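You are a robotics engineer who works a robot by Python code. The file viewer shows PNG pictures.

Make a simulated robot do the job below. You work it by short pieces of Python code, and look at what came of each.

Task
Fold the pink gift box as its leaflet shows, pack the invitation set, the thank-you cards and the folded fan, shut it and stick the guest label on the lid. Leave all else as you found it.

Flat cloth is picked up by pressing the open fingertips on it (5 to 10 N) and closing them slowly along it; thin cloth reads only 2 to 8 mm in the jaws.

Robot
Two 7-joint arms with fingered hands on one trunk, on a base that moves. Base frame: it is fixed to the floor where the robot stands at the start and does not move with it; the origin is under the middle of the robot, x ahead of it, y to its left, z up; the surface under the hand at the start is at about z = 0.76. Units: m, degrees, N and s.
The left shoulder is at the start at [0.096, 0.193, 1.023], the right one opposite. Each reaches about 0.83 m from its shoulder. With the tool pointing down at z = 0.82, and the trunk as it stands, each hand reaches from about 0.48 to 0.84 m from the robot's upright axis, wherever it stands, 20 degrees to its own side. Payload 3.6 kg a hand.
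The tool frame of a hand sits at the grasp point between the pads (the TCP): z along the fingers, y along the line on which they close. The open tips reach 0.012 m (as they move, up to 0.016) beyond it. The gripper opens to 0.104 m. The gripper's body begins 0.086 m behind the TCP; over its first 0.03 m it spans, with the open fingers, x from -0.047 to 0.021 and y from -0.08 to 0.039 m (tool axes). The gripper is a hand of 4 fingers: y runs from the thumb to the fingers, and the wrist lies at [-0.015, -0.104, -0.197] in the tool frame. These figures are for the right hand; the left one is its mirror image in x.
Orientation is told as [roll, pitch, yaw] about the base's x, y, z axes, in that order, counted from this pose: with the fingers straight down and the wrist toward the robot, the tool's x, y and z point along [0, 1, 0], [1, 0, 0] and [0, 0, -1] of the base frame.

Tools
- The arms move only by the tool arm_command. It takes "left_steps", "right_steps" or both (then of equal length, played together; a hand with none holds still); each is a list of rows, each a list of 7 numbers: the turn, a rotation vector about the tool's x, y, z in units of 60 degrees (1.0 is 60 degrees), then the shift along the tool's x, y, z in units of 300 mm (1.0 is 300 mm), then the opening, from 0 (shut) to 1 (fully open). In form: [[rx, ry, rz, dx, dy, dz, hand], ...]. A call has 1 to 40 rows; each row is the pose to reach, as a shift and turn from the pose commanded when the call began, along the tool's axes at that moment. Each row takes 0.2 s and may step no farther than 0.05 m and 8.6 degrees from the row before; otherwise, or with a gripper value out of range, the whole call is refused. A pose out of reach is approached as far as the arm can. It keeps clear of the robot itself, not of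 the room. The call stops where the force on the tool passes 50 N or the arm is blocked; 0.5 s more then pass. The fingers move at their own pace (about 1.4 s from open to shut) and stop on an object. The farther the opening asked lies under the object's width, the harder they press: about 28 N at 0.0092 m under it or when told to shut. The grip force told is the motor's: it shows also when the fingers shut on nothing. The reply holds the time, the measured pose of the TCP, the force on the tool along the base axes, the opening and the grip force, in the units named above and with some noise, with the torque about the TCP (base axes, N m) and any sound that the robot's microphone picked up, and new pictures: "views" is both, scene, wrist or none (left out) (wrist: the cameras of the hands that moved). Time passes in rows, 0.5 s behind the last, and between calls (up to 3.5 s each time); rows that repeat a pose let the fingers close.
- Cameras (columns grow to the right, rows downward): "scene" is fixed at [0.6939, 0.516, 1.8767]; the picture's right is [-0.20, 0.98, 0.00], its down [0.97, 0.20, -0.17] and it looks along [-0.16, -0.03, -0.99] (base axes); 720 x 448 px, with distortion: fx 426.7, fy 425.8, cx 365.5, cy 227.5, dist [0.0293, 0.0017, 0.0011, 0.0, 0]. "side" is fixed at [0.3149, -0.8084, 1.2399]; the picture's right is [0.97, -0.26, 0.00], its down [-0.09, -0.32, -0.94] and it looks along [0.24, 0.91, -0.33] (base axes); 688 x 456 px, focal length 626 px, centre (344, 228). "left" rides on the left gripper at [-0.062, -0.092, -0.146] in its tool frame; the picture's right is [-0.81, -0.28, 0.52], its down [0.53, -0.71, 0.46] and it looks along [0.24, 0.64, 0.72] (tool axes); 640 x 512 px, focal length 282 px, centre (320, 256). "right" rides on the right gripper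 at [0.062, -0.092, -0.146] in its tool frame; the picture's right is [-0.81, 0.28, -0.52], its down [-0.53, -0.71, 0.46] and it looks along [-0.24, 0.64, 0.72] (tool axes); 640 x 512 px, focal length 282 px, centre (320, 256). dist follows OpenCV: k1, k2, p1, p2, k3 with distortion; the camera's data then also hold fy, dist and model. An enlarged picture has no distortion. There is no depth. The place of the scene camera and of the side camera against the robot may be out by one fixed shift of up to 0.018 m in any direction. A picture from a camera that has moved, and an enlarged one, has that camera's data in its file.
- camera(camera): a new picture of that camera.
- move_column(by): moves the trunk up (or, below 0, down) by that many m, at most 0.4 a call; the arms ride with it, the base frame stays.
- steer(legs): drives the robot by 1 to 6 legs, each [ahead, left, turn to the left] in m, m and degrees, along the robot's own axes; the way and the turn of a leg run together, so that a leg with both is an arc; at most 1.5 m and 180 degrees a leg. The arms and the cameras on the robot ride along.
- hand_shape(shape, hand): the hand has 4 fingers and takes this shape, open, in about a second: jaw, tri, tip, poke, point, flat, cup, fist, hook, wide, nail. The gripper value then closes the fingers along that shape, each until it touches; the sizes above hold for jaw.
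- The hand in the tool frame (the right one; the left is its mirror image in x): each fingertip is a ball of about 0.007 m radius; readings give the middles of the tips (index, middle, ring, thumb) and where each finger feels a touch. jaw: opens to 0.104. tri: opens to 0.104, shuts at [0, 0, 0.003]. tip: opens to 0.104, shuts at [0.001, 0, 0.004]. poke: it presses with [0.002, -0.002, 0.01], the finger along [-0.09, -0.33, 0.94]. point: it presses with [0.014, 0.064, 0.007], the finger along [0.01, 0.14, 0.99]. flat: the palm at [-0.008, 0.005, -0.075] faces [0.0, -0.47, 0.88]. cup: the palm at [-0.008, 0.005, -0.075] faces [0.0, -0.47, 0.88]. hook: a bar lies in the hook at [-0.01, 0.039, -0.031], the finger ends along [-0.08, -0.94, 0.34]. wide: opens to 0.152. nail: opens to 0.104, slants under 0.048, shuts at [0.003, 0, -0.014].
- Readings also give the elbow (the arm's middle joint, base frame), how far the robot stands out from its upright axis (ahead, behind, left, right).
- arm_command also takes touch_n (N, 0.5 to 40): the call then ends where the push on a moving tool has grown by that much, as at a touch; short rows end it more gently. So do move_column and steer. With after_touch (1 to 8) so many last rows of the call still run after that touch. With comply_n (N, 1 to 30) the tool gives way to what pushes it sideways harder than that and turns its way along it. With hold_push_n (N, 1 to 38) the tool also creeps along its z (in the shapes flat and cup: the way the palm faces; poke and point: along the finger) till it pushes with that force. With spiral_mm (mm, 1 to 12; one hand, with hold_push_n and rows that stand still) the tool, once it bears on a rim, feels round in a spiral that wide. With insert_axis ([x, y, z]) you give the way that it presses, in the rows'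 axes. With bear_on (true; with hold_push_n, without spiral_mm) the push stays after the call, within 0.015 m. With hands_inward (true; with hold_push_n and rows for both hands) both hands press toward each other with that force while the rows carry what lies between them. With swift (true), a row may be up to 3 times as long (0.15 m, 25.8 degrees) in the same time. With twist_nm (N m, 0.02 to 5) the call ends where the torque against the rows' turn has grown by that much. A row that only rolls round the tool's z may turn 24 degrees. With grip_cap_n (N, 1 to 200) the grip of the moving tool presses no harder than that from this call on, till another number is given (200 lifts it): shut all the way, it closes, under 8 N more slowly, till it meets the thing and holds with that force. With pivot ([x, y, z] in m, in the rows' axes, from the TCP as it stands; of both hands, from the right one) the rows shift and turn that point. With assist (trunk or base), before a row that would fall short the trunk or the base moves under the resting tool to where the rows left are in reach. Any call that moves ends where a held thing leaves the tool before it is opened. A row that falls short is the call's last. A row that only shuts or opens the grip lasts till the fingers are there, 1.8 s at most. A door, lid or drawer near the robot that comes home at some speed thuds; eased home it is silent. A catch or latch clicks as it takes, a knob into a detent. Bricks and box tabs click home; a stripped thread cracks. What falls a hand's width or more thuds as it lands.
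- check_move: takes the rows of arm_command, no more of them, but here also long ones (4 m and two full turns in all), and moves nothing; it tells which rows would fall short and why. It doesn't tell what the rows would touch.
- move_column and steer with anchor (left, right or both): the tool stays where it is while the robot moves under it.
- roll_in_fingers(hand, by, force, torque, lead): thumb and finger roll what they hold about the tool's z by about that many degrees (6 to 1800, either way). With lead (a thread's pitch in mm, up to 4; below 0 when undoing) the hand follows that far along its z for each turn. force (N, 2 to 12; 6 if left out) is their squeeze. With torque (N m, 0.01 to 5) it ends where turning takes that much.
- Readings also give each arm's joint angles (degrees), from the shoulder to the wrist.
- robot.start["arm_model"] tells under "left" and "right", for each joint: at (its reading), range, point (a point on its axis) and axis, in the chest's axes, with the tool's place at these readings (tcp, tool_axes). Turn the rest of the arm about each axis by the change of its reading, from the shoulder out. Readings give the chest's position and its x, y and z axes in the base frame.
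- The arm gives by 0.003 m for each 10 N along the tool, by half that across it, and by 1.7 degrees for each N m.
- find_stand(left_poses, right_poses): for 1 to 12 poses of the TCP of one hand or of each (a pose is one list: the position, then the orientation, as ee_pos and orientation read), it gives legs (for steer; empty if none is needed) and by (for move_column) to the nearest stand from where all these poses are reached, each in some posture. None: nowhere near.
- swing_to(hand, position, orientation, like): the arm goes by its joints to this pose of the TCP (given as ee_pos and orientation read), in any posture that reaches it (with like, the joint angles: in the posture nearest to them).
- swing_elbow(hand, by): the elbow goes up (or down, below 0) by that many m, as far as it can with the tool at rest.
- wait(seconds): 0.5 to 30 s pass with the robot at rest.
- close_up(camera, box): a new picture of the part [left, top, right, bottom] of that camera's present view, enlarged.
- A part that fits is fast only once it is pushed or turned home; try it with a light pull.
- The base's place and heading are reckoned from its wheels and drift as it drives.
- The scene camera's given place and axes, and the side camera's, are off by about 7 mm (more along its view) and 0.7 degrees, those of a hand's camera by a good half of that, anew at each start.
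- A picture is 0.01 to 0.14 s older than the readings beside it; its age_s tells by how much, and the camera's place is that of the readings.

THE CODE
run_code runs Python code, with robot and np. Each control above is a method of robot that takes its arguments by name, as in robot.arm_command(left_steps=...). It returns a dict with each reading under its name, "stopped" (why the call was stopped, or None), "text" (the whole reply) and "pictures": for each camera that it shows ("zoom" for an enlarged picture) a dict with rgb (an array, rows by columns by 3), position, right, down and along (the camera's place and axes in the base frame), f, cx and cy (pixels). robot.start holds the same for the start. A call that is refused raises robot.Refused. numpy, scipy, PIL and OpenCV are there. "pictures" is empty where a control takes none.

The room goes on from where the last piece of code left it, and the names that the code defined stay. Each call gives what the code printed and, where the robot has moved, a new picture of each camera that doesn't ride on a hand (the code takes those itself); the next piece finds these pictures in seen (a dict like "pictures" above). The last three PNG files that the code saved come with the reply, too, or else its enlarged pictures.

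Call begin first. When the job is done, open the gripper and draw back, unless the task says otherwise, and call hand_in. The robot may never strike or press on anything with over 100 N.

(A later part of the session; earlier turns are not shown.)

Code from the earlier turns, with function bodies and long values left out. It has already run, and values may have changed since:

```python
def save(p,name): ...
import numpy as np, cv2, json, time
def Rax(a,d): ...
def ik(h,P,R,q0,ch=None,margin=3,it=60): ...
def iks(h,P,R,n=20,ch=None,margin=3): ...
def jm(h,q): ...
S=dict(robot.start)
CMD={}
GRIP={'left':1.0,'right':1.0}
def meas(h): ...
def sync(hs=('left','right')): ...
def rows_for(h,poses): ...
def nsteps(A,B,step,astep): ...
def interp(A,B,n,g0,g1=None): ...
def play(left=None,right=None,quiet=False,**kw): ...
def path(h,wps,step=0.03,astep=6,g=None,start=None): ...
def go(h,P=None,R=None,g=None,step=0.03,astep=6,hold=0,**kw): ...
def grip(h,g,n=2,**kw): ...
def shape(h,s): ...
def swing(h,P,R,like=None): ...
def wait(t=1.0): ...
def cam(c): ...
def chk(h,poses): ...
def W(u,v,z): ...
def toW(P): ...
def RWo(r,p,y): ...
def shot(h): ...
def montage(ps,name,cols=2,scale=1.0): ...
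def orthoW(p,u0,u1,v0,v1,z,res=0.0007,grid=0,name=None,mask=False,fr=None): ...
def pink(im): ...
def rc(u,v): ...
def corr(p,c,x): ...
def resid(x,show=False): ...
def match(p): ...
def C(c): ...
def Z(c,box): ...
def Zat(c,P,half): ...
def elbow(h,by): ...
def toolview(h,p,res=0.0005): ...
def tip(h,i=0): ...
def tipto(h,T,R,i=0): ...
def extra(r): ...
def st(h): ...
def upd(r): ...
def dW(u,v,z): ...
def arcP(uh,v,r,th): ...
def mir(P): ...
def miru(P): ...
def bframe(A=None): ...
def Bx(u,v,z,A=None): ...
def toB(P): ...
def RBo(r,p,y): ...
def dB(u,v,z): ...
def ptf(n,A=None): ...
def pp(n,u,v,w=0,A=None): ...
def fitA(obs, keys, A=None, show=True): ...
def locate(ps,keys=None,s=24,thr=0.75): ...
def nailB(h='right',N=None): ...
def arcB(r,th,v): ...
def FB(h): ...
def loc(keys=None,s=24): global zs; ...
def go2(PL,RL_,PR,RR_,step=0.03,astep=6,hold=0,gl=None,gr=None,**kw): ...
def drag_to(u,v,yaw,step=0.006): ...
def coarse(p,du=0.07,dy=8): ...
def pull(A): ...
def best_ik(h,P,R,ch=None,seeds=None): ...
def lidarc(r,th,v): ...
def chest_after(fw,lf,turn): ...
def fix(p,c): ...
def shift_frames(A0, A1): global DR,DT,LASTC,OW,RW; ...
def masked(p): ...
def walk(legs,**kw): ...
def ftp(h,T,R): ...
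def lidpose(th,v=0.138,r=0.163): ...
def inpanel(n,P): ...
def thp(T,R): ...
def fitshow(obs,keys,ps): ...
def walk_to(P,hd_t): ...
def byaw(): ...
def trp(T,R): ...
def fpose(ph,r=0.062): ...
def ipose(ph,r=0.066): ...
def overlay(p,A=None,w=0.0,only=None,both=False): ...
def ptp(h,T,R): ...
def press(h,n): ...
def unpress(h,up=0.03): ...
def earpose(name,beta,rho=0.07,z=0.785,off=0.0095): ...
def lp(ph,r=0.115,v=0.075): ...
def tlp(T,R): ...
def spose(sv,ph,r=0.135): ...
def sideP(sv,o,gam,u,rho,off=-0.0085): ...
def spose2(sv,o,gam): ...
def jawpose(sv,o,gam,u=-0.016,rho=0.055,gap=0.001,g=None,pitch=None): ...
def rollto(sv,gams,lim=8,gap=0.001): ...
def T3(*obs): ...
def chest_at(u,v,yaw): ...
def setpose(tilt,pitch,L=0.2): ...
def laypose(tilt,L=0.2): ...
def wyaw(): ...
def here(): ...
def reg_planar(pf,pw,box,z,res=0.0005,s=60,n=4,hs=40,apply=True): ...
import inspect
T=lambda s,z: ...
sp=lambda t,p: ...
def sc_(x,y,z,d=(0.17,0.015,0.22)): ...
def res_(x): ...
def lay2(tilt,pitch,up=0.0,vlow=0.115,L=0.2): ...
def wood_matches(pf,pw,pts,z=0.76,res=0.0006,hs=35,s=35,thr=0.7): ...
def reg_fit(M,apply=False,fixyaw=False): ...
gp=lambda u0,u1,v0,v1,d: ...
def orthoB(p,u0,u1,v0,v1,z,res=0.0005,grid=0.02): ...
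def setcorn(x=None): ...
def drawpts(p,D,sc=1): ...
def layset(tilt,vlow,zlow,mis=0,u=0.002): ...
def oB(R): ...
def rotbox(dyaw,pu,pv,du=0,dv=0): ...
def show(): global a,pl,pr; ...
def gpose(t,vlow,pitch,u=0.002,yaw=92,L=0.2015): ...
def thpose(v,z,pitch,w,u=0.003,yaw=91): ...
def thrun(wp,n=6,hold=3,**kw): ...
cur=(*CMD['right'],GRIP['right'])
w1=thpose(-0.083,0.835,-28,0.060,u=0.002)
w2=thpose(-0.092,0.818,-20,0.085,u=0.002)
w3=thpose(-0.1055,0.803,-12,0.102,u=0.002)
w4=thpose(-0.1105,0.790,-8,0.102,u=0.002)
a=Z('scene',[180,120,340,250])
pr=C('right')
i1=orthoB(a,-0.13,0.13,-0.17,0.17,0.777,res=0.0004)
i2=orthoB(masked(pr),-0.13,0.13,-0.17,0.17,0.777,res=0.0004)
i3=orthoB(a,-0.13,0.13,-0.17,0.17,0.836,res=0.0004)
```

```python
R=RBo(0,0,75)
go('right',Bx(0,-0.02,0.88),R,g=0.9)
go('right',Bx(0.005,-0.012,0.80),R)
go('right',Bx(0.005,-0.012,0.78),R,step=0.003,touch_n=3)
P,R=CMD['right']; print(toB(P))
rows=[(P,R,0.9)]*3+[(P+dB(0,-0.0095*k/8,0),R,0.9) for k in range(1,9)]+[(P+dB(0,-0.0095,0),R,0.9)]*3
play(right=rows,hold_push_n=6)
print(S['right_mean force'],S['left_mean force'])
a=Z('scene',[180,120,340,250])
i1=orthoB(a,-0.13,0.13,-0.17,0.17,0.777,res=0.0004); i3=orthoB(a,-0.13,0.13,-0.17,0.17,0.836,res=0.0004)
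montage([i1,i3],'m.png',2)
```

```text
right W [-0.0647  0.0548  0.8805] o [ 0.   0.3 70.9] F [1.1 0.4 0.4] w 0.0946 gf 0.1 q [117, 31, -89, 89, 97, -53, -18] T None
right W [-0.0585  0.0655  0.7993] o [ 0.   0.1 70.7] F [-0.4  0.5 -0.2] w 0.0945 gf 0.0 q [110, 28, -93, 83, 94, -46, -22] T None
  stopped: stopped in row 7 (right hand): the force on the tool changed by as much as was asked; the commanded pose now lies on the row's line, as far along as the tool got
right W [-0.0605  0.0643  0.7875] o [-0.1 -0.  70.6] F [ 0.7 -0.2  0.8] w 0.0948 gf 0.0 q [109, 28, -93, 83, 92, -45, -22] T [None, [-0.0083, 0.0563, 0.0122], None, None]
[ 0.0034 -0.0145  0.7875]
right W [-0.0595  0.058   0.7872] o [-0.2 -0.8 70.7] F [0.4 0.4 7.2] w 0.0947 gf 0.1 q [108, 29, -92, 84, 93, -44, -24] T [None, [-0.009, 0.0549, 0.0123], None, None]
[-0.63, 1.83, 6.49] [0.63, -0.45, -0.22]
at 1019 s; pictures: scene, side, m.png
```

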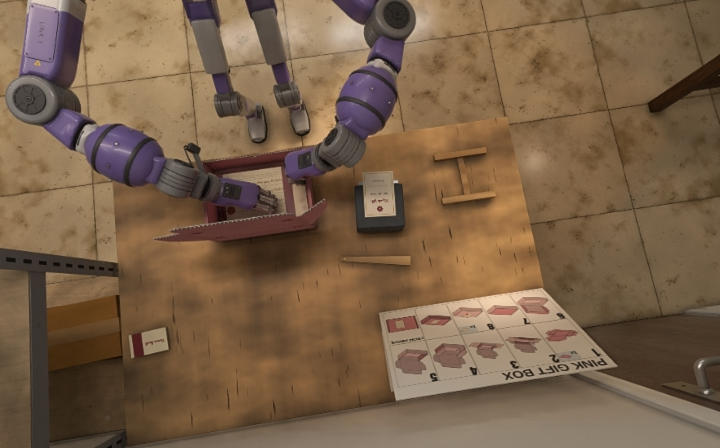

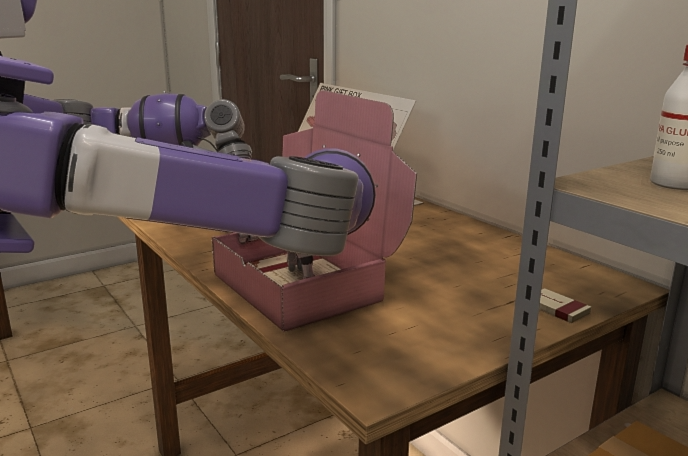

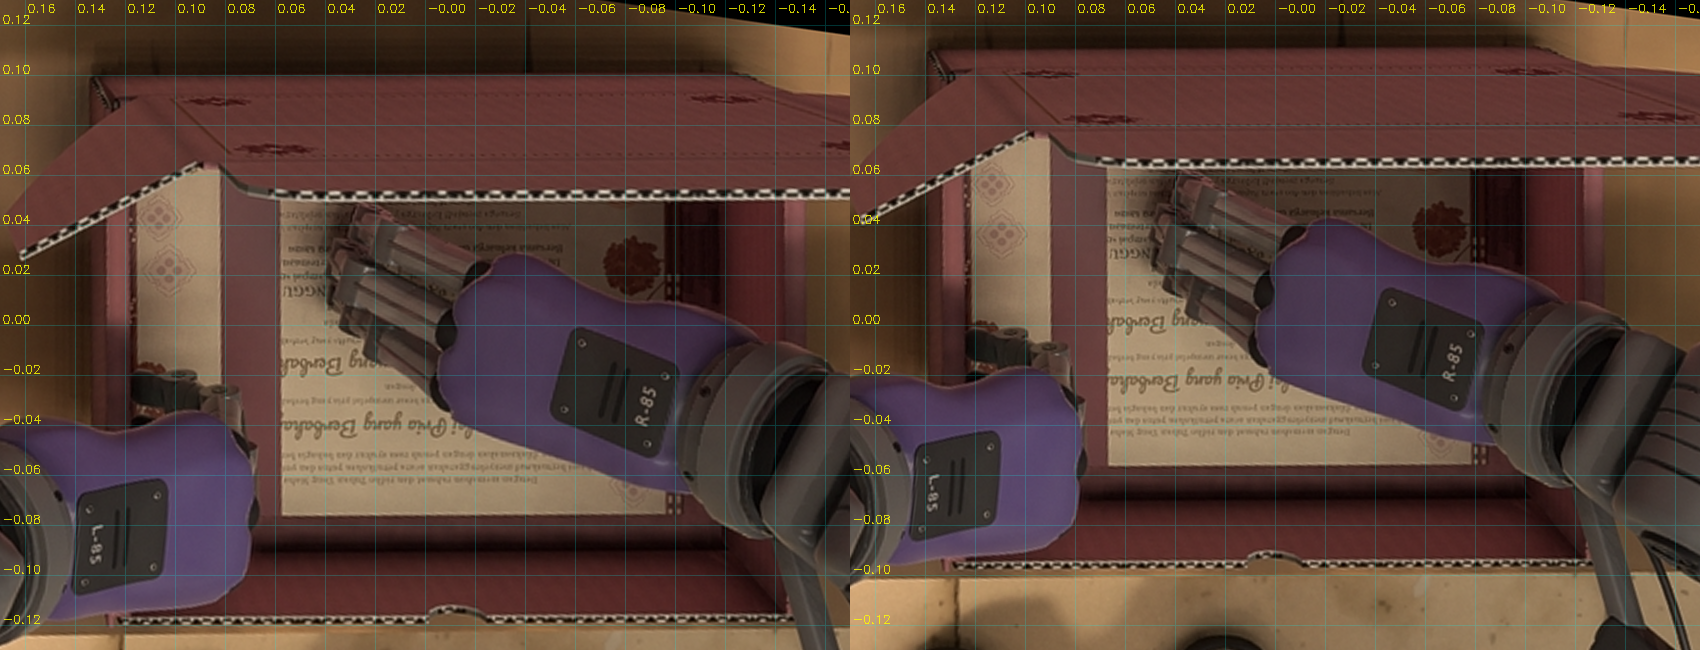

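```python
sync('right')
go('right',Bx(0.0,-0.03,0.90),RBo(0,0,80))
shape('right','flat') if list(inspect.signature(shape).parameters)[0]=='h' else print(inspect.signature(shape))
wait(1.0)
print(S['right_fingertips'],GRIP)
R=RBo(0,12,82)
go('right',tipto('right',Bx(0.01,0.04,0.87),R,1),R)
go('right',tipto('right',Bx(0.01,0.03,0.80),R,1),R,touch_n=3)
go('right',tipto('right',Bx(0.01,0.03,0.775),R,1),R,step=0.003,touch_n=4)
print([toB(tip('right',i)).round(4) for i in range(4)])
pl=C('left'); save(pl,'m.png')
```

```text
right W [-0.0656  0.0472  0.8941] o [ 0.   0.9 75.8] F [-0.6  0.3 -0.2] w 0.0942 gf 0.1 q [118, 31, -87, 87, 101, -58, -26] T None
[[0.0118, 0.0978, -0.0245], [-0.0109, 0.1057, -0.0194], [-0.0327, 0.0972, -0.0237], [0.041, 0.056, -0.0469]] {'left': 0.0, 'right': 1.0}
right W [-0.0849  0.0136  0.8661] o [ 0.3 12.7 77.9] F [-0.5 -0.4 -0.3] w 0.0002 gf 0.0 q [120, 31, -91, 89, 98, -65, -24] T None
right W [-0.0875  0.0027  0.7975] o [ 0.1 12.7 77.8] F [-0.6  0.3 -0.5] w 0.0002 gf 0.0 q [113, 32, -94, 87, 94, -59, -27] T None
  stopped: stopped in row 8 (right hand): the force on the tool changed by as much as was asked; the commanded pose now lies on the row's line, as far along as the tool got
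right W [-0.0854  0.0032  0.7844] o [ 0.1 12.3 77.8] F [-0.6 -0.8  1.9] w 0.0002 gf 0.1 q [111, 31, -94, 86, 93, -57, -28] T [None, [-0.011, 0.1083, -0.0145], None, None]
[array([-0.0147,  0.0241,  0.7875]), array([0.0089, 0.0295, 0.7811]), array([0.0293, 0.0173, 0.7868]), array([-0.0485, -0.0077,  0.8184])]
at 1028 s; pictures: scene, side, m.png
```

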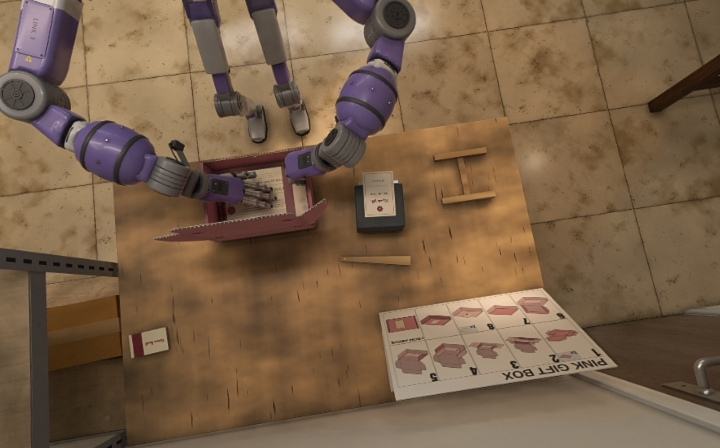

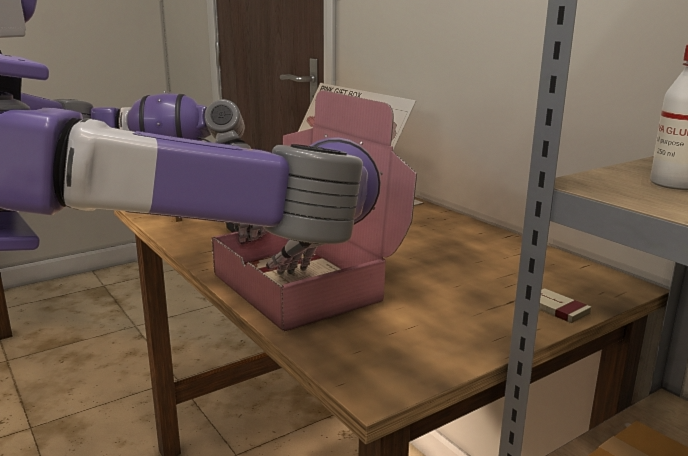

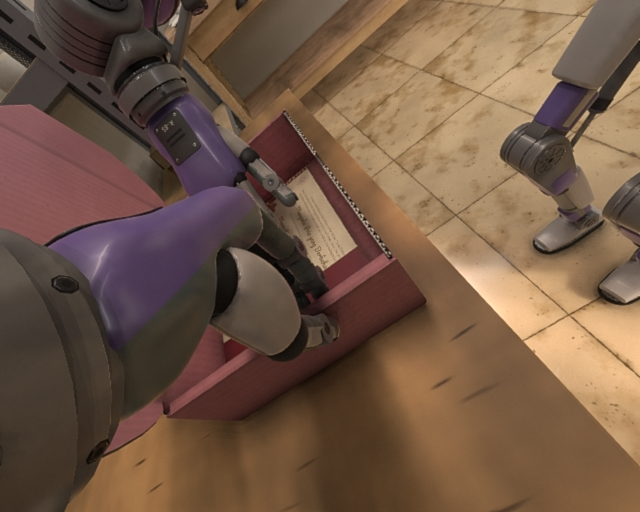

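```python
P,R=CMD['right']
go('right',P-[0,0,0.004],R,step=0.002,hold=3); print(S['right_mean force'])
P,R=CMD['right']
go('right',P+dB(0,-0.006,0),R,step=0.0015,hold=3); print(S['right_mean force'],S['left_mean force'])
def lookset():
    global a
    a=Z('scene',[180,120,340,250])
    i1=orthoB(a,-0.13,0.13,-0.17,0.17,0.777,res=0.0004); i3=orthoB(a,-0.13,0.13,-0.17,0.17,0.836,res=0.0004)
    montage([i1,i3],'m.png',2)
lookset()
```

```text
right W [-0.0868  0.0036  0.7805] o [ 0.3 12.1 77.9] F [ 0.1 -1.5  3.3] w 0.0002 gf 0.0 q [111, 31, -94, 86, 93, -57, -28] T [None, [-0.011, 0.1086, -0.0177], None, None]
[0.17, -0.81, 5.29]
right W [-0.0858 -0.0009  0.7818] o [-0.  11.6 77.9] F [0.3 2.8 6.1] w 0.0002 gf 0.0 q [110, 32, -94, 86, 93, -57, -29] T [None, [-0.0096, 0.1091, -0.0164], None, None]
[-1.16, 1.68, 5.09] [0.75, -0.47, -0.22]
at 1031 s; pictures: scene, side, m.png
```

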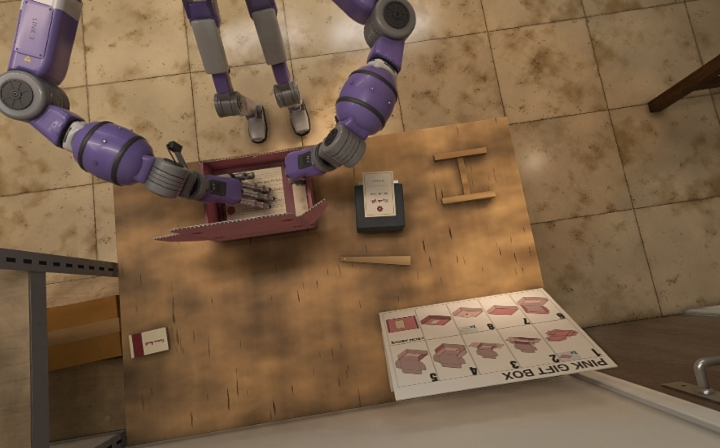

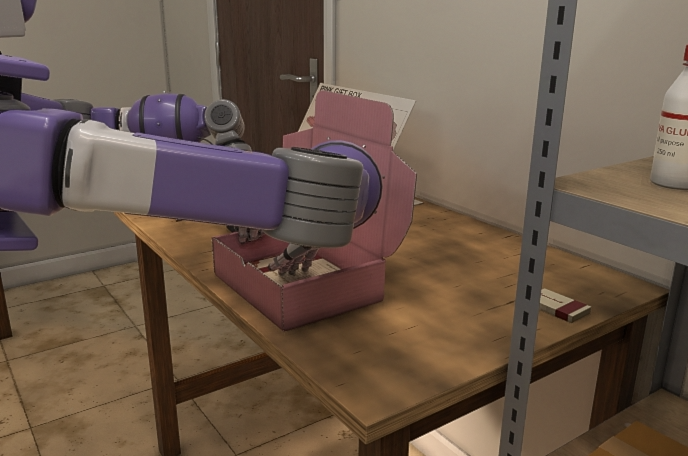

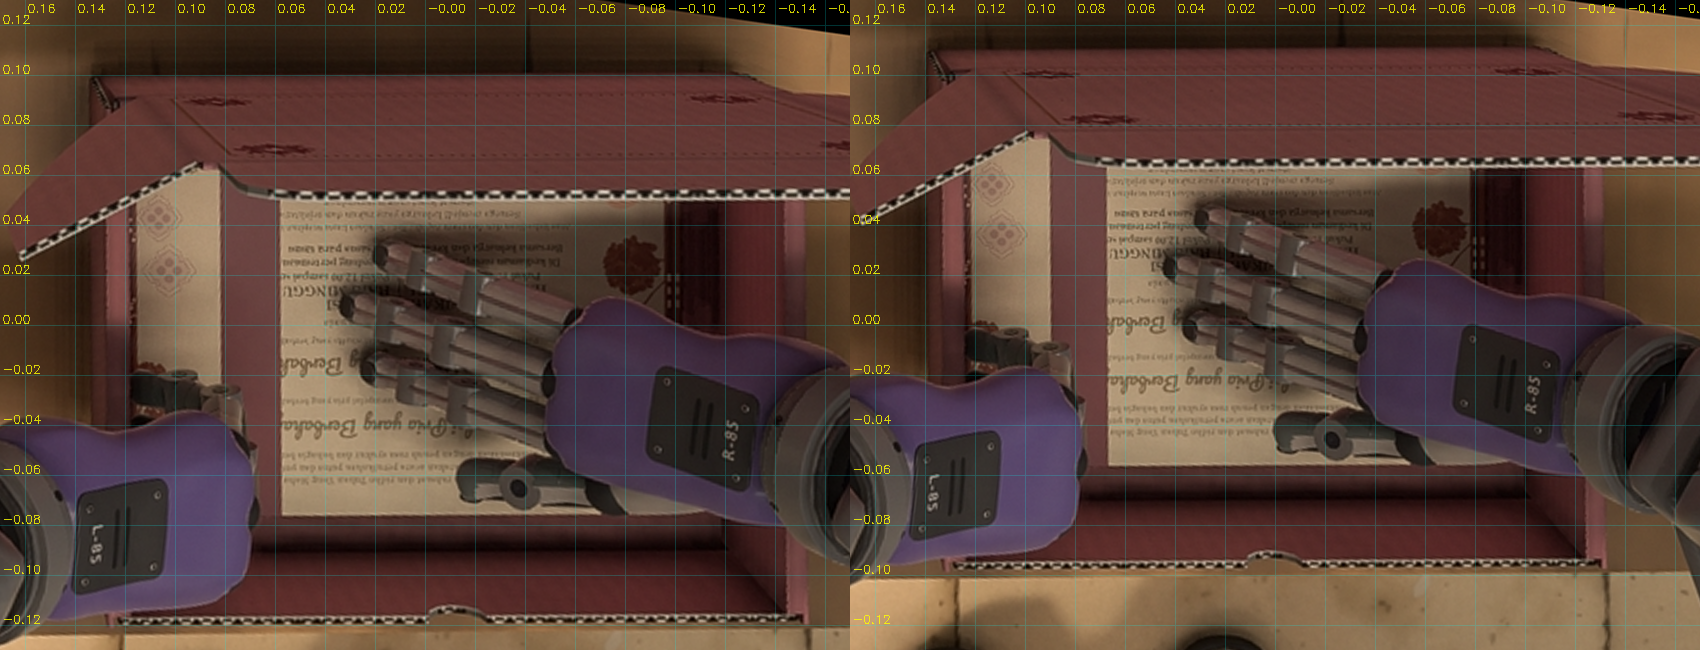

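```python
for k in range(2):
    P,R=CMD['right']
    go('right',P+dB(0,-0.0035,0),R,step=0.0015,hold=4); print(dW(0,0,0),np.round(np.array(S['right_mean force'])@np.stack([dB(1,0,0),dB(0,1,0),dB(0,0,1)],1),2),toB(tip('right',1)))
lookset()
```

```text
right W [-0.0857 -0.0049  0.7819] o [-0.  11.5 77.9] F [-0.1  2.3  7.7] w 0.0002 gf 0.0 q [110, 33, -93, 86, 93, -57, -30] T [None, [-0.01, 0.1069, -0.0153], None, None]
[0. 0. 0.] [-0.3   2.73  6.41] [0.0083 0.0191 0.7791]
right W [-0.087  -0.0088  0.7818] o [-0.  11.5 77.9] F [-0.   2.9  6.7] w 0.0002 gf 0.0 q [110, 34, -93, 87, 93, -57, -30] T [None, [-0.0107, 0.1071, -0.0145], None, None]
[0. 0. 0.] [0.14 2.73 6.63] [0.0079 0.0154 0.7796]
at 1035 s; pictures: scene, side, m.png
```

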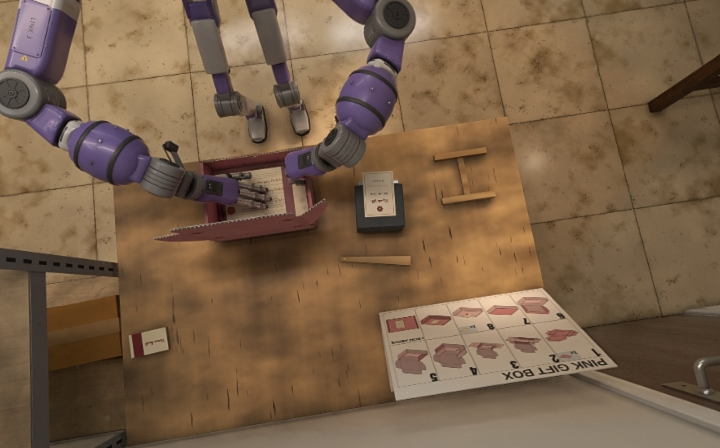

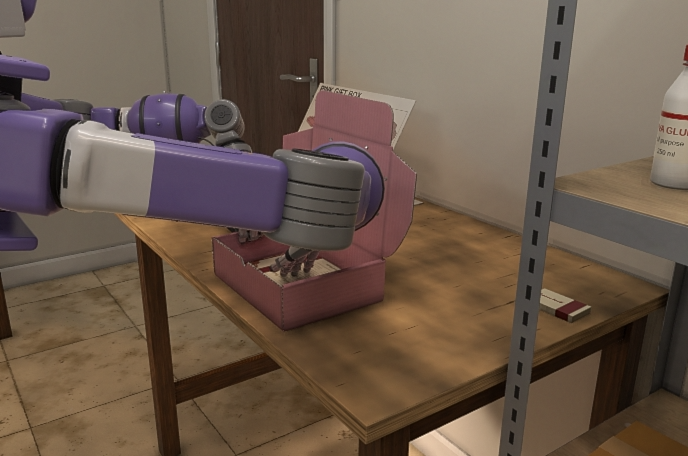

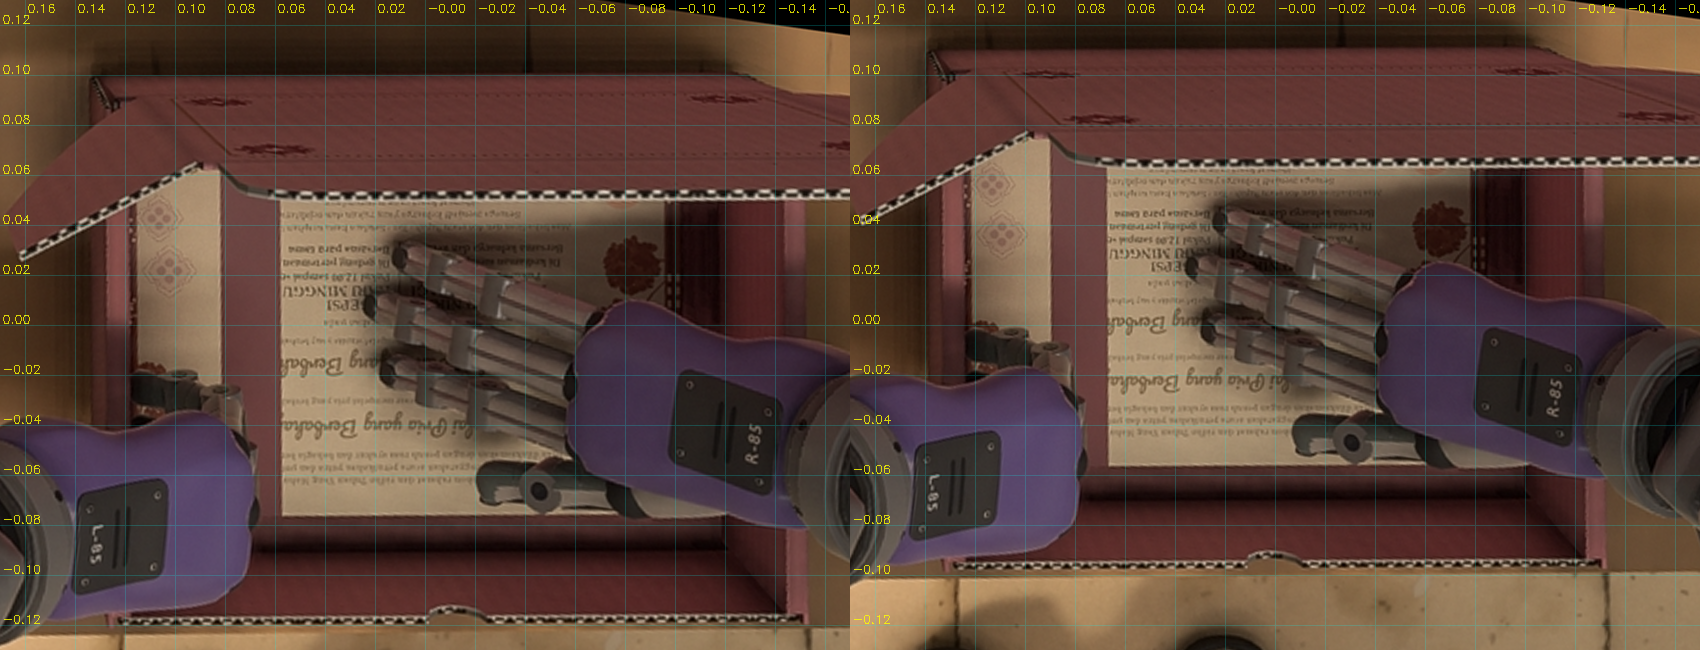

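```python
FBx=lambda h:np.round(np.array(S[h+'_mean force'])@np.stack([dB(1,0,0),dB(0,1,0),dB(0,0,1)],1),2)
print(S['right_fingertips'],S['right_touch'])
sync('right'); go('right',CMD['right'][0]+[0,0,0.02],CMD['right'][1],hold=4); print('bias',FBx('right'))
R=RBo(0,-8,82)
go('right',tipto('right',Bx(0.01,0.045,0.80),R,1),R,touch_n=3,astep=3)
go('right',tipto('right',Bx(0.01,0.045,0.775),R,1),R,step=0.003,touch_n=4)
P,R=CMD['right']
go('right',P-[0,0,0.005],R,step=0.002,hold=4); print(FBx('right'),[toB(tip('right',i)).round(4) for i in range(4)])
for k in range(2):
    P,R=CMD['right']
    go('right',P+dB(0,-0.005,0),R,step=0.0015,hold=4); print(FBx('right'),toB(tip('right',1)))
lookset()
```

```text
[[0.0118, 0.0978, -0.0245], [-0.011, 0.1056, -0.0192], [-0.0327, 0.0972, -0.0237], [0.041, 0.056, -0.0469]] [None, [-0.0107, 0.1071, -0.0145], None, None]
right W [-0.0895 -0.0109  0.7978] o [ 0.3 13.  77.8] F [0.2 0.5 0.1] w 0.0002 gf 0.1 q [112, 33, -93, 88, 93, -60, -28] T None
bias [-0.41 -0.2   0.13]
right W [-0.0789  0.0224  0.7599] o [ 0.3 -6.6 77.5] F [-0.5 -1.  -0.4] w 0.0002 gf 0.0 q [99, 36, -85, 85, 102, -44, -45] T None
  stopped: stopped in row 8 (right hand): the force on the tool changed by as much as was asked; the commanded pose now lies on the row's line, as far along as the tool got
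right W [-0.0806  0.0233  0.7461] o [ 0.  -7.4 77.6] F [-0.3  0.9  2.6] w 0.0959 gf 0.1 q [97, 36, -85, 83, 102, -43, -47] T [None, [-0.0105, 0.1067, -0.0154], None, None]
right W [-0.0786  0.0257  0.7442] o [-0.1 -8.  77.5] F [-0.2 -0.5  7.2] w 0.0959 gf 0.1 q [96, 36, -84, 83, 103, -42, -48] T [None, [-0.0097, 0.1053, -0.0153], None, None]
[-0.82 -0.8   6.44] [array([-0.0102,  0.0383,  0.7821]), array([0.0127, 0.0466, 0.7805]), array([0.0338, 0.0331, 0.7813]), array([-0.0454, -0.0001,  0.7984])]
right W [-0.0808  0.0194  0.7455] o [ 0.  -8.  77.7] F [0.2 3.5 8. ] w 0.0959 gf 0.1 q [96, 36, -84, 83, 103, -43, -49] T [None, [-0.0116, 0.1061, -0.0155], None, None]
[0.32 3.09 7.1 ] [0.0105 0.0404 0.7807]
right W [-0.0801  0.0171  0.7455] o [ 0.  -8.1 77.7] F [0.5 3.1 7.7] w 0.0959 gf 0.1 q [96, 37, -84, 83, 103, -43, -49] T [None, [-0.011, 0.105, -0.0151], None, None]
[0.26 3.47 8.02] [0.0124 0.0375 0.7791]
at 1046 s; pictures: scene, side, m.png
```

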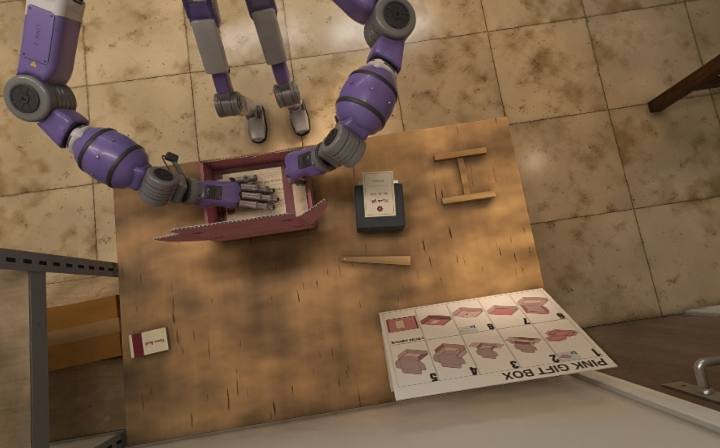

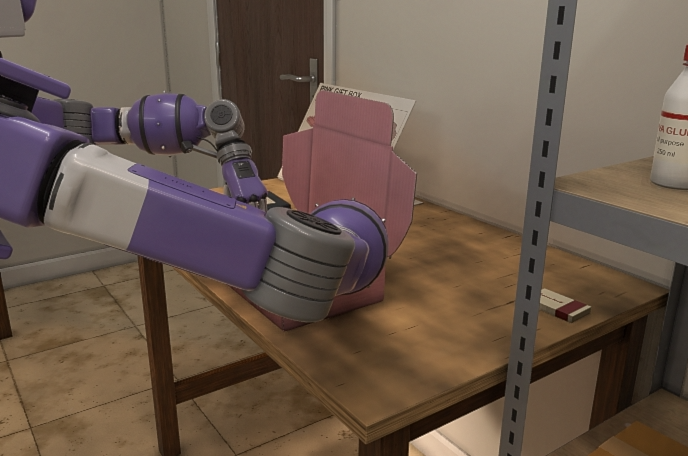

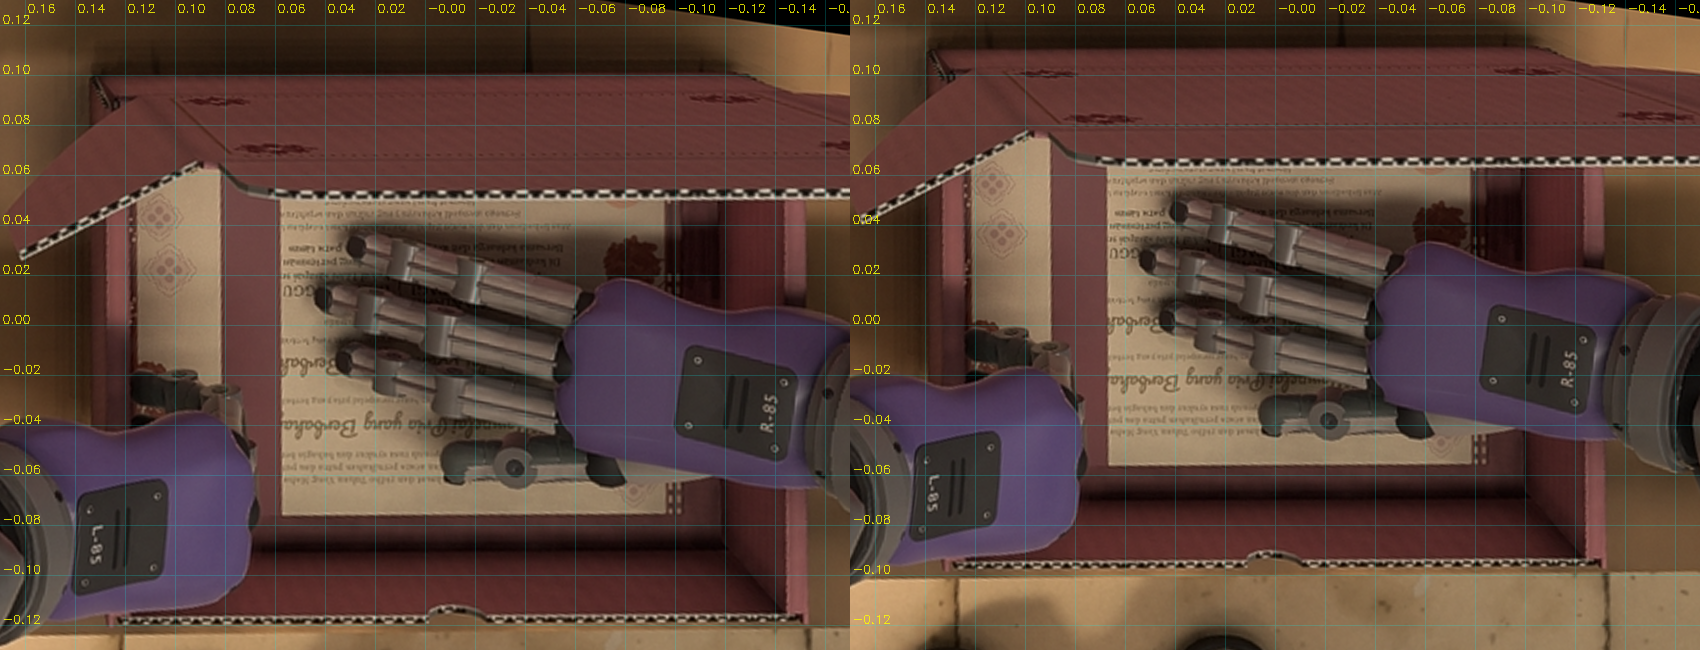

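```python
for k in range(4):
    if FBx('right')[2]>20: break
    P,R=CMD['right']
    go('right',P-[0,0,0.004],R,step=0.002,hold=3,quiet=True); print(FBx('right'),S['right_touch'])
for k in range(2):
    P,R=CMD['right']
    go('right',P+dB(0,-0.005,0),R,step=0.0015,hold=4); print(FBx('right'),toB(tip('right',1)))
lookset()
```

```text
[-0.28  2.42 10.02] [None, [-0.0097, 0.1065, -0.0167], None, None]
[-0.88  3.08 14.49] [[0.012, 0.0965, -0.0173], [-0.0113, 0.1069, -0.0161], None, None]
  !! right off by 0.0135 m 1.9 deg
[-1.19  1.68 22.61] [None, [-0.0097, 0.1061, -0.0168], None, None]
right W [-0.0814  0.0141  0.7417] o [-0.7 -9.5 78. ] F [ 1.1  8.5 19.9] w 0.0001 gf 0.0 q [94, 37, -82, 83, 104, -42, -52] T [[0.0115, 0.0954, -0.0193], [-0.0113, 0.1062, -0.0158], [-0.0319, 0.096, -0.0176], None]
[ 0.22  8.05 19.77] [0.011  0.0335 0.78  ]
right W [-0.0807  0.0108  0.7417] o [-0.6 -9.5 77.9] F [-0.1  8.6 19.3] w 0.0962 gf 0.0 q [94, 38, -82, 83, 105, -43, -53] T [[0.0111, 0.095, -0.018], [-0.0102, 0.1051, -0.0165], None, None]
[-0.2   9.31 19.1 ] [0.0107 0.0302 0.7789]
at 1054 s; pictures: scene, side, m.png
```

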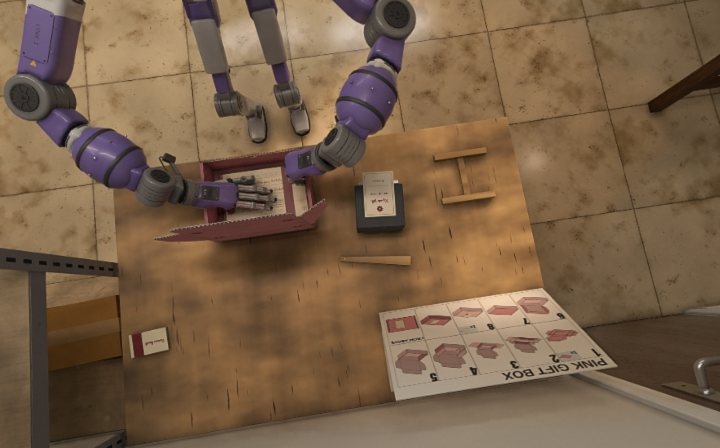

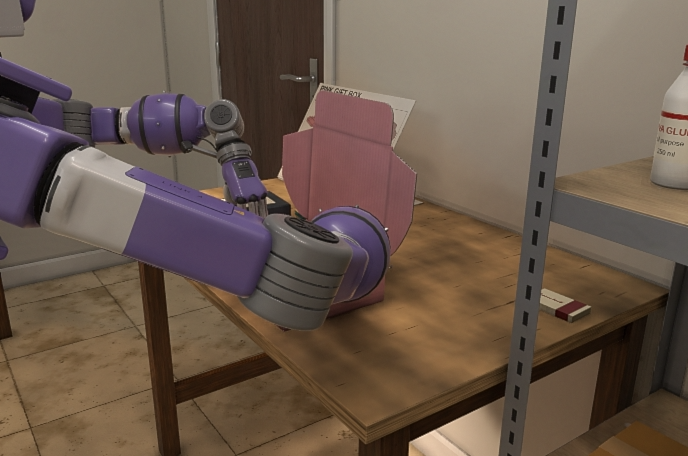

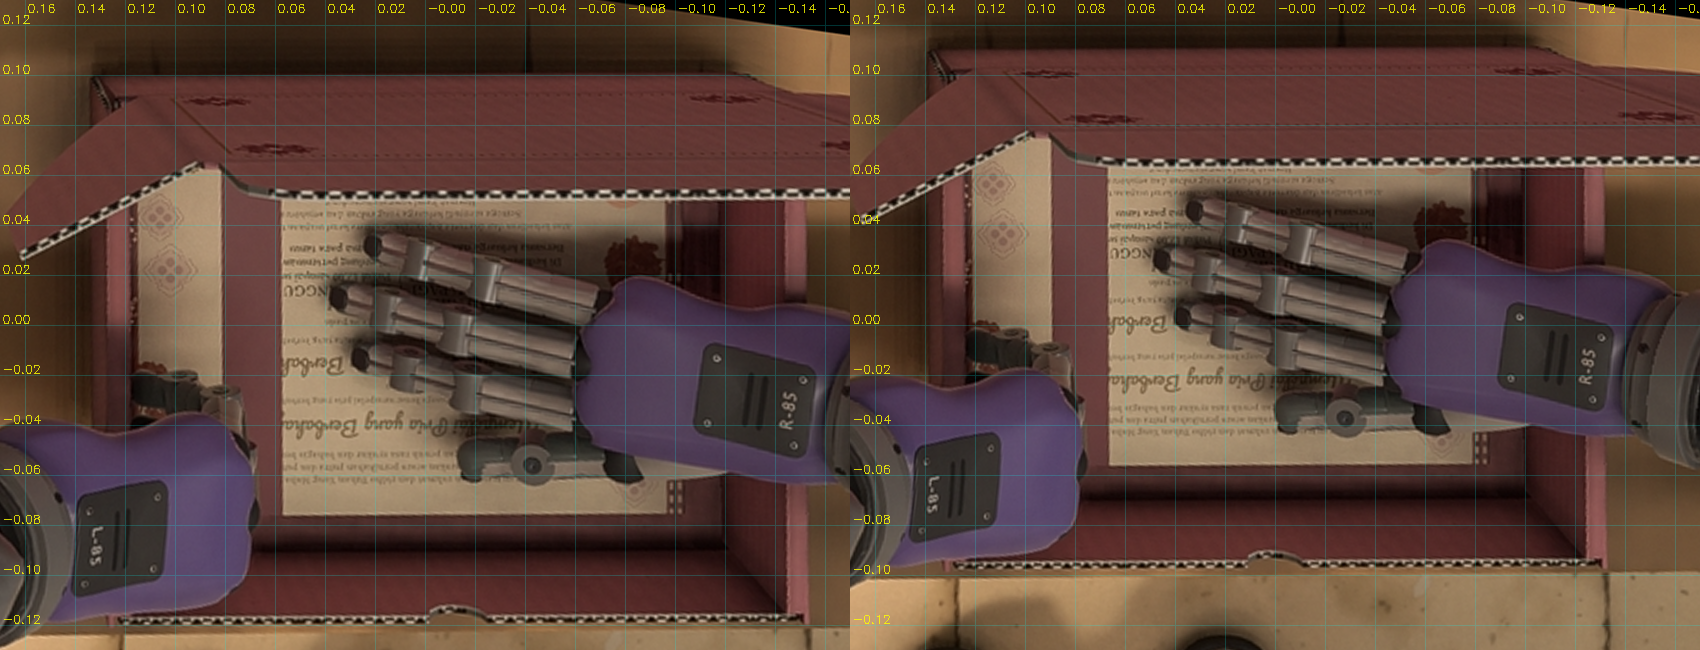

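```python
unpress('right',0.03)
go('right',Bx(0.0,-0.08,0.90),RBo(0,0,85))
shape('right','jaw'); wait(1.0)
def tilted(P,R,th):
    ax=dB(1,0,0); c=Bx(0,-0.133,0.76); Rt=Rax(ax,th); return c+Rt@(P-c),Rt@R
PL0,RL0=CMD['left']; PR0,RR0=Bx(-0.005,-0.1275,0.783),RBo(0,0,90)
print(toB(tilted(PL0,RL0,30)[0]))
ch=(np.array(S['chest position']),np.array(S['chest axes']).T)
for th in (0,20,30,42):
    qL=ik('left',*tilted(PL0,RL0,th),S['left_joint angles']); qR=ik('right',*tilted(PR0,RR0,th),[100,40,-80,85,110,-55,-60])
    print(th,np.round(qL[0]),round(qL[1],4),np.round(qR[0]),round(qR[1],4))
print(robot.start['arm_model']['left']['range'])
go('right',Bx(-0.005,-0.1275,0.87),RR0,g=0.2)
go('right',Bx(-0.005,-0.1275,0.82),RR0,touch_n=2)
pr=C('right'); save(pr,'m.png')
```

```text
right W [-0.0835  0.0056  0.7617] o [ 0.1 -7.5 77.5] F [-0.2 -0.4  4.3] w 0.0 gf 0.1 q [96, 39, -82, 86, 103, -45, -48] T [None, [-0.0112, 0.0928, -0.0017], None, None]
right W [-0.0673  0.0011  0.8977] o [-0.   0.8 80.4] F [-0.5  0.6  0. ] w 0.0 gf 0.1 q [115, 37, -82, 87, 105, -64, -37] T None
[-0.0398  0.0592  0.9472]
0 [ 96.  46. -67.  86. 105. -75. -65.] 0.0 [102.  40. -83.  82. 107. -58. -57.] 0.0
20 [114.  36. -74.  90.  95. -89. -42.] 0.0 [ 90.  44. -71.  75. 126. -58. -80.] 0.0
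30 [120.  26. -77.  86.  93. -98. -35.] 0.0 [ 85.  43. -66.  69. 136. -62. -91.] 0.0
42 [ 127.   12.  -81.   77.   92. -106.  -30.] 0.0002 [  79.   40.  -60.   60.  146.  -70. -103.] 0.0001
[[-66.0, 170.0], [-23.0, 147.0], [-147.0, 147.0], [2.0, 144.0], [-164.0, 164.0], [-115.0, 115.0], [-172.0, 172.0]]
right W [-0.0757 -0.0473  0.8689] o [ 0.3  0.7 85.6] F [-0.6  0.4  0.4] w 0.0658 gf 0.1 q [110, 42, -80, 86, 108, -66, -49] T None
right W [-0.0763 -0.047   0.8156] o [ 0.3  0.8 85.5] F [ 0.1 -0.3  0.1] w 0.0198 gf 0.1 q [106, 41, -82, 84, 107, -62, -53] T None
at 1062 s; pictures: scene, side, m.png
```

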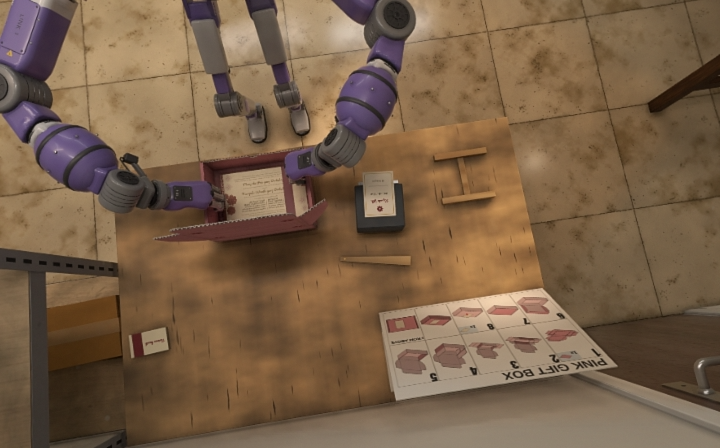

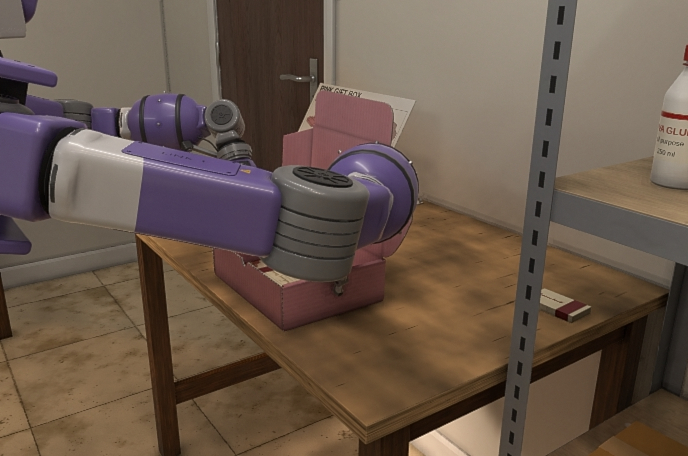

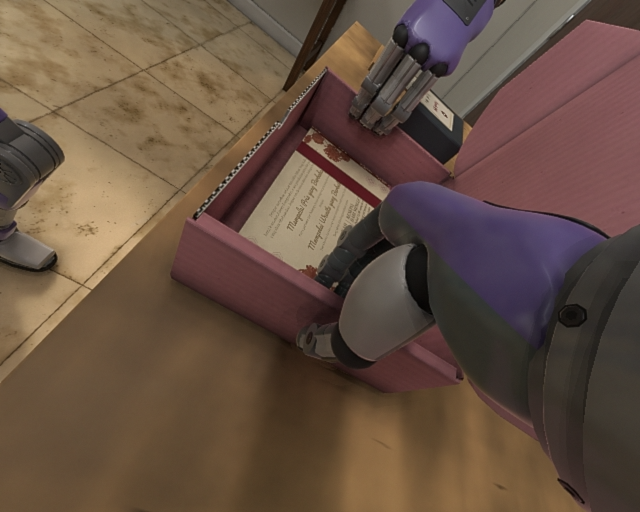

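```python
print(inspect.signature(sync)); sync('right'); print(GRIP)
go('right',Bx(-0.005,-0.1275,0.795),RR0,g=0.17,step=0.005,touch_n=2)
go('right',Bx(-0.005,-0.1275,0.780),RR0,step=0.003,touch_n=2)
print([toB(tip('right',i)).round(4) for i in range(4)])
lookset()
```

```text
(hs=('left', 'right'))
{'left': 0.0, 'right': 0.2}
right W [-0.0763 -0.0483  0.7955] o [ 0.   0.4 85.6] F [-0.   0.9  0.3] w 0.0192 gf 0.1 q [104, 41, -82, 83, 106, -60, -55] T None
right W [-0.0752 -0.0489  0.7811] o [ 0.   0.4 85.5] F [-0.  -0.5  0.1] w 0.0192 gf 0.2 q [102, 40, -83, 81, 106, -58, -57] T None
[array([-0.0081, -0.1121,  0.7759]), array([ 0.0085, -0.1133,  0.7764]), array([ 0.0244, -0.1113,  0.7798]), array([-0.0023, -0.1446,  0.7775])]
at 1065 s; pictures: scene, side, m.png
```

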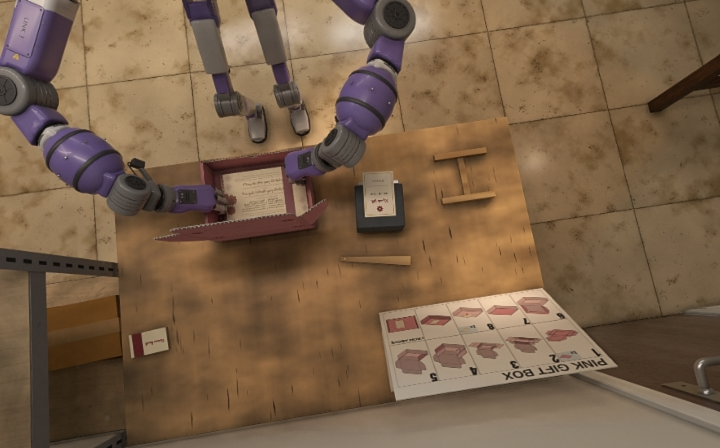

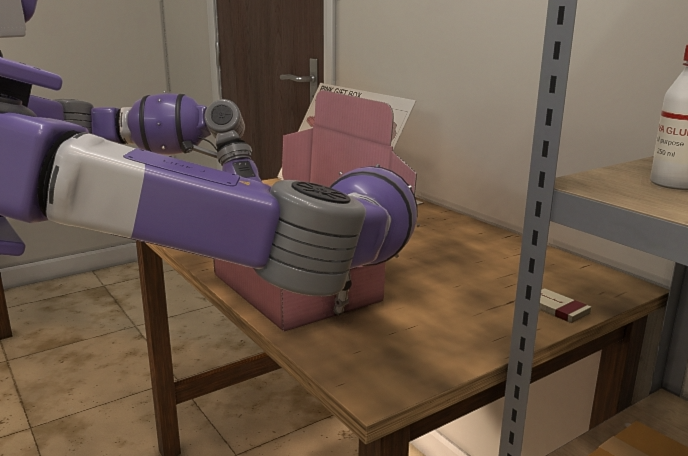

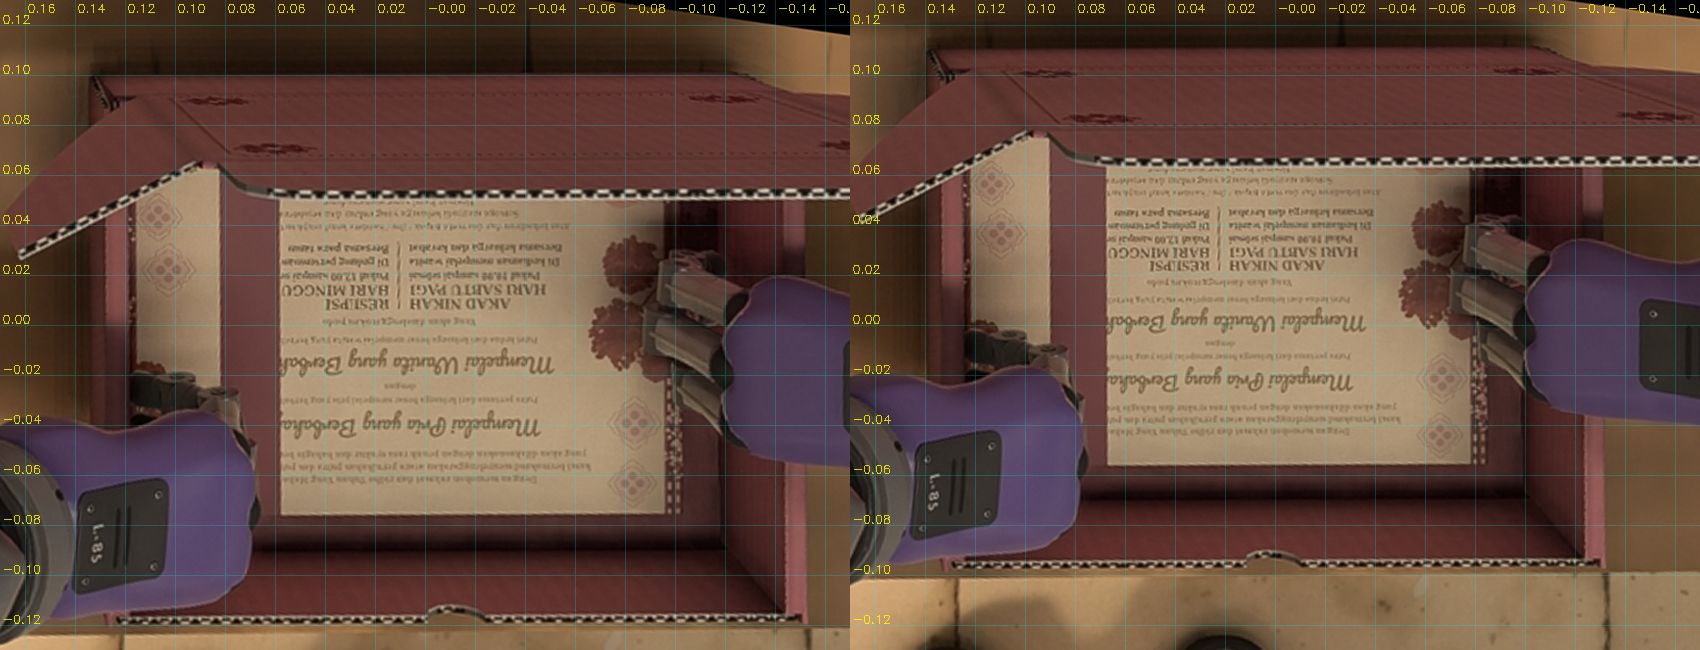

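```python
go('right',CMD['right'][0]+[0,0,0.001],CMD['right'][1],quiet=True)
grip('right',0.0,n=3,grip_cap_n=8)
print([toB(tip('right',i)).round(4) for i in range(4)])
PL0,RL0=CMD['left']; PR0,RR0=CMD['right']; TH_=0
def tiltto(th,step=1.5,hold=3):
    global TH_
    n=int(np.ceil(abs(th-TH_)/step)); ts=list(np.linspace(TH_,th,n+1)[1:])+[th]*hold
    play(left=[(*tilted(PL0,RL0,t),0.0) for t in ts],right=[(*tilted(PR0,RR0,t),0.0) for t in ts]); TH_=th
    print(th,FBx('left'),FBx('right'))
def looktilt():
    global a
    a=Z('scene',[160,110,340,250]); Rt=Rax(dB(1,0,0),TH_); c=Bx(0,-0.133,0.76)
    O=c+Rt@(Bx(0,0,0)-c); Rb=Rt@np.stack([dB(1,0,0),dB(0,1,0),dB(0,0,1)],1)
    i1=orthoW(a,-0.13,0.13,-0.17,0.17,0.777,res=0.0005,grid=0.02,fr=(O,Rb))
    montage([i1,C('right')['rgb']],'m.png',2)
tiltto(10); tiltto(26); looktilt()
```

```text
right W [-0.0762 -0.0493  0.7828] o [-0.2  0.4 85.5] F [-0.1  1.5 -0.3] w 0.0082 gf 7.8 q [102, 40, -83, 82, 106, -58, -56] T [[0.0054, 0.0052, 0.0045], [-0.0113, 0.0059, 0.0025], [-0.0283, 0.0062, -0.0005], [-0.0005, -0.0038, 0.0018]]
[array([-0.0094, -0.1194,  0.7787]), array([ 0.008 , -0.1178,  0.7796]), array([ 0.0238, -0.117 ,  0.7832]), array([-0.0035, -0.1396,  0.7802])]
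left W [-0.0915  0.1923  0.8687] o [ -0.2   9.8 -98.2] F [-0.1 -1.9 -2.6] w 0.0063 gf 10.3 q [105, 42, -69, 90, 99, -82, -53] T [[-0.0055, 0.0037, 0.0041], [0.0101, 0.0029, 0.0023], [0.0267, 0.0006, 0.0011], [0.0, -0.0067, 0.0023]]
right W [-0.0768 -0.0529  0.7833] o [-0.1 -9.9 85.8] F [0.1 1.4 0.2] w 0.0081 gf 8.0 q [96, 43, -76, 79, 116, -58, -68] T [[0.0052, 0.0049, 0.0036], [-0.0107, 0.0054, 0.0032], [-0.0282, 0.0057, -0.0002], [0.0002, -0.0036, 0.0016]]
10 [-0.16 -1.82 -2.01] [ 0.41  1.69 -0.13]
left W [-0.0957  0.1542  0.9344] o [ -1.3  26.  -98.1] F [ 0.5 -1.9 -3.9] w 0.006 gf 10.1 q [117, 30, -75, 88, 93, -95, -38] T [[-0.0062, 0.0042, 0.0043], [0.0099, 0.0029, 0.0024], [0.0273, 0.0023, 0.0009], [0.0, -0.0063, 0.0032]]
right W [-0.0769 -0.0581  0.7839] o [ -0.3 -25.9  86.1] F [-1.1  2.5  0.7] w 0.0085 gf 8.2 q [87, 44, -68, 72, 132, -60, -87] T [[0.0062, 0.0051, 0.004], [-0.0114, 0.0046, 0.0033], [-0.0287, 0.0045, -0.0004], [-0.0004, -0.0038, 0.0019]]
26 [ 0.28 -1.9  -3.49] [-0.3   1.64  0.69]
at 1072 s; pictures: scene, side, m.png
```

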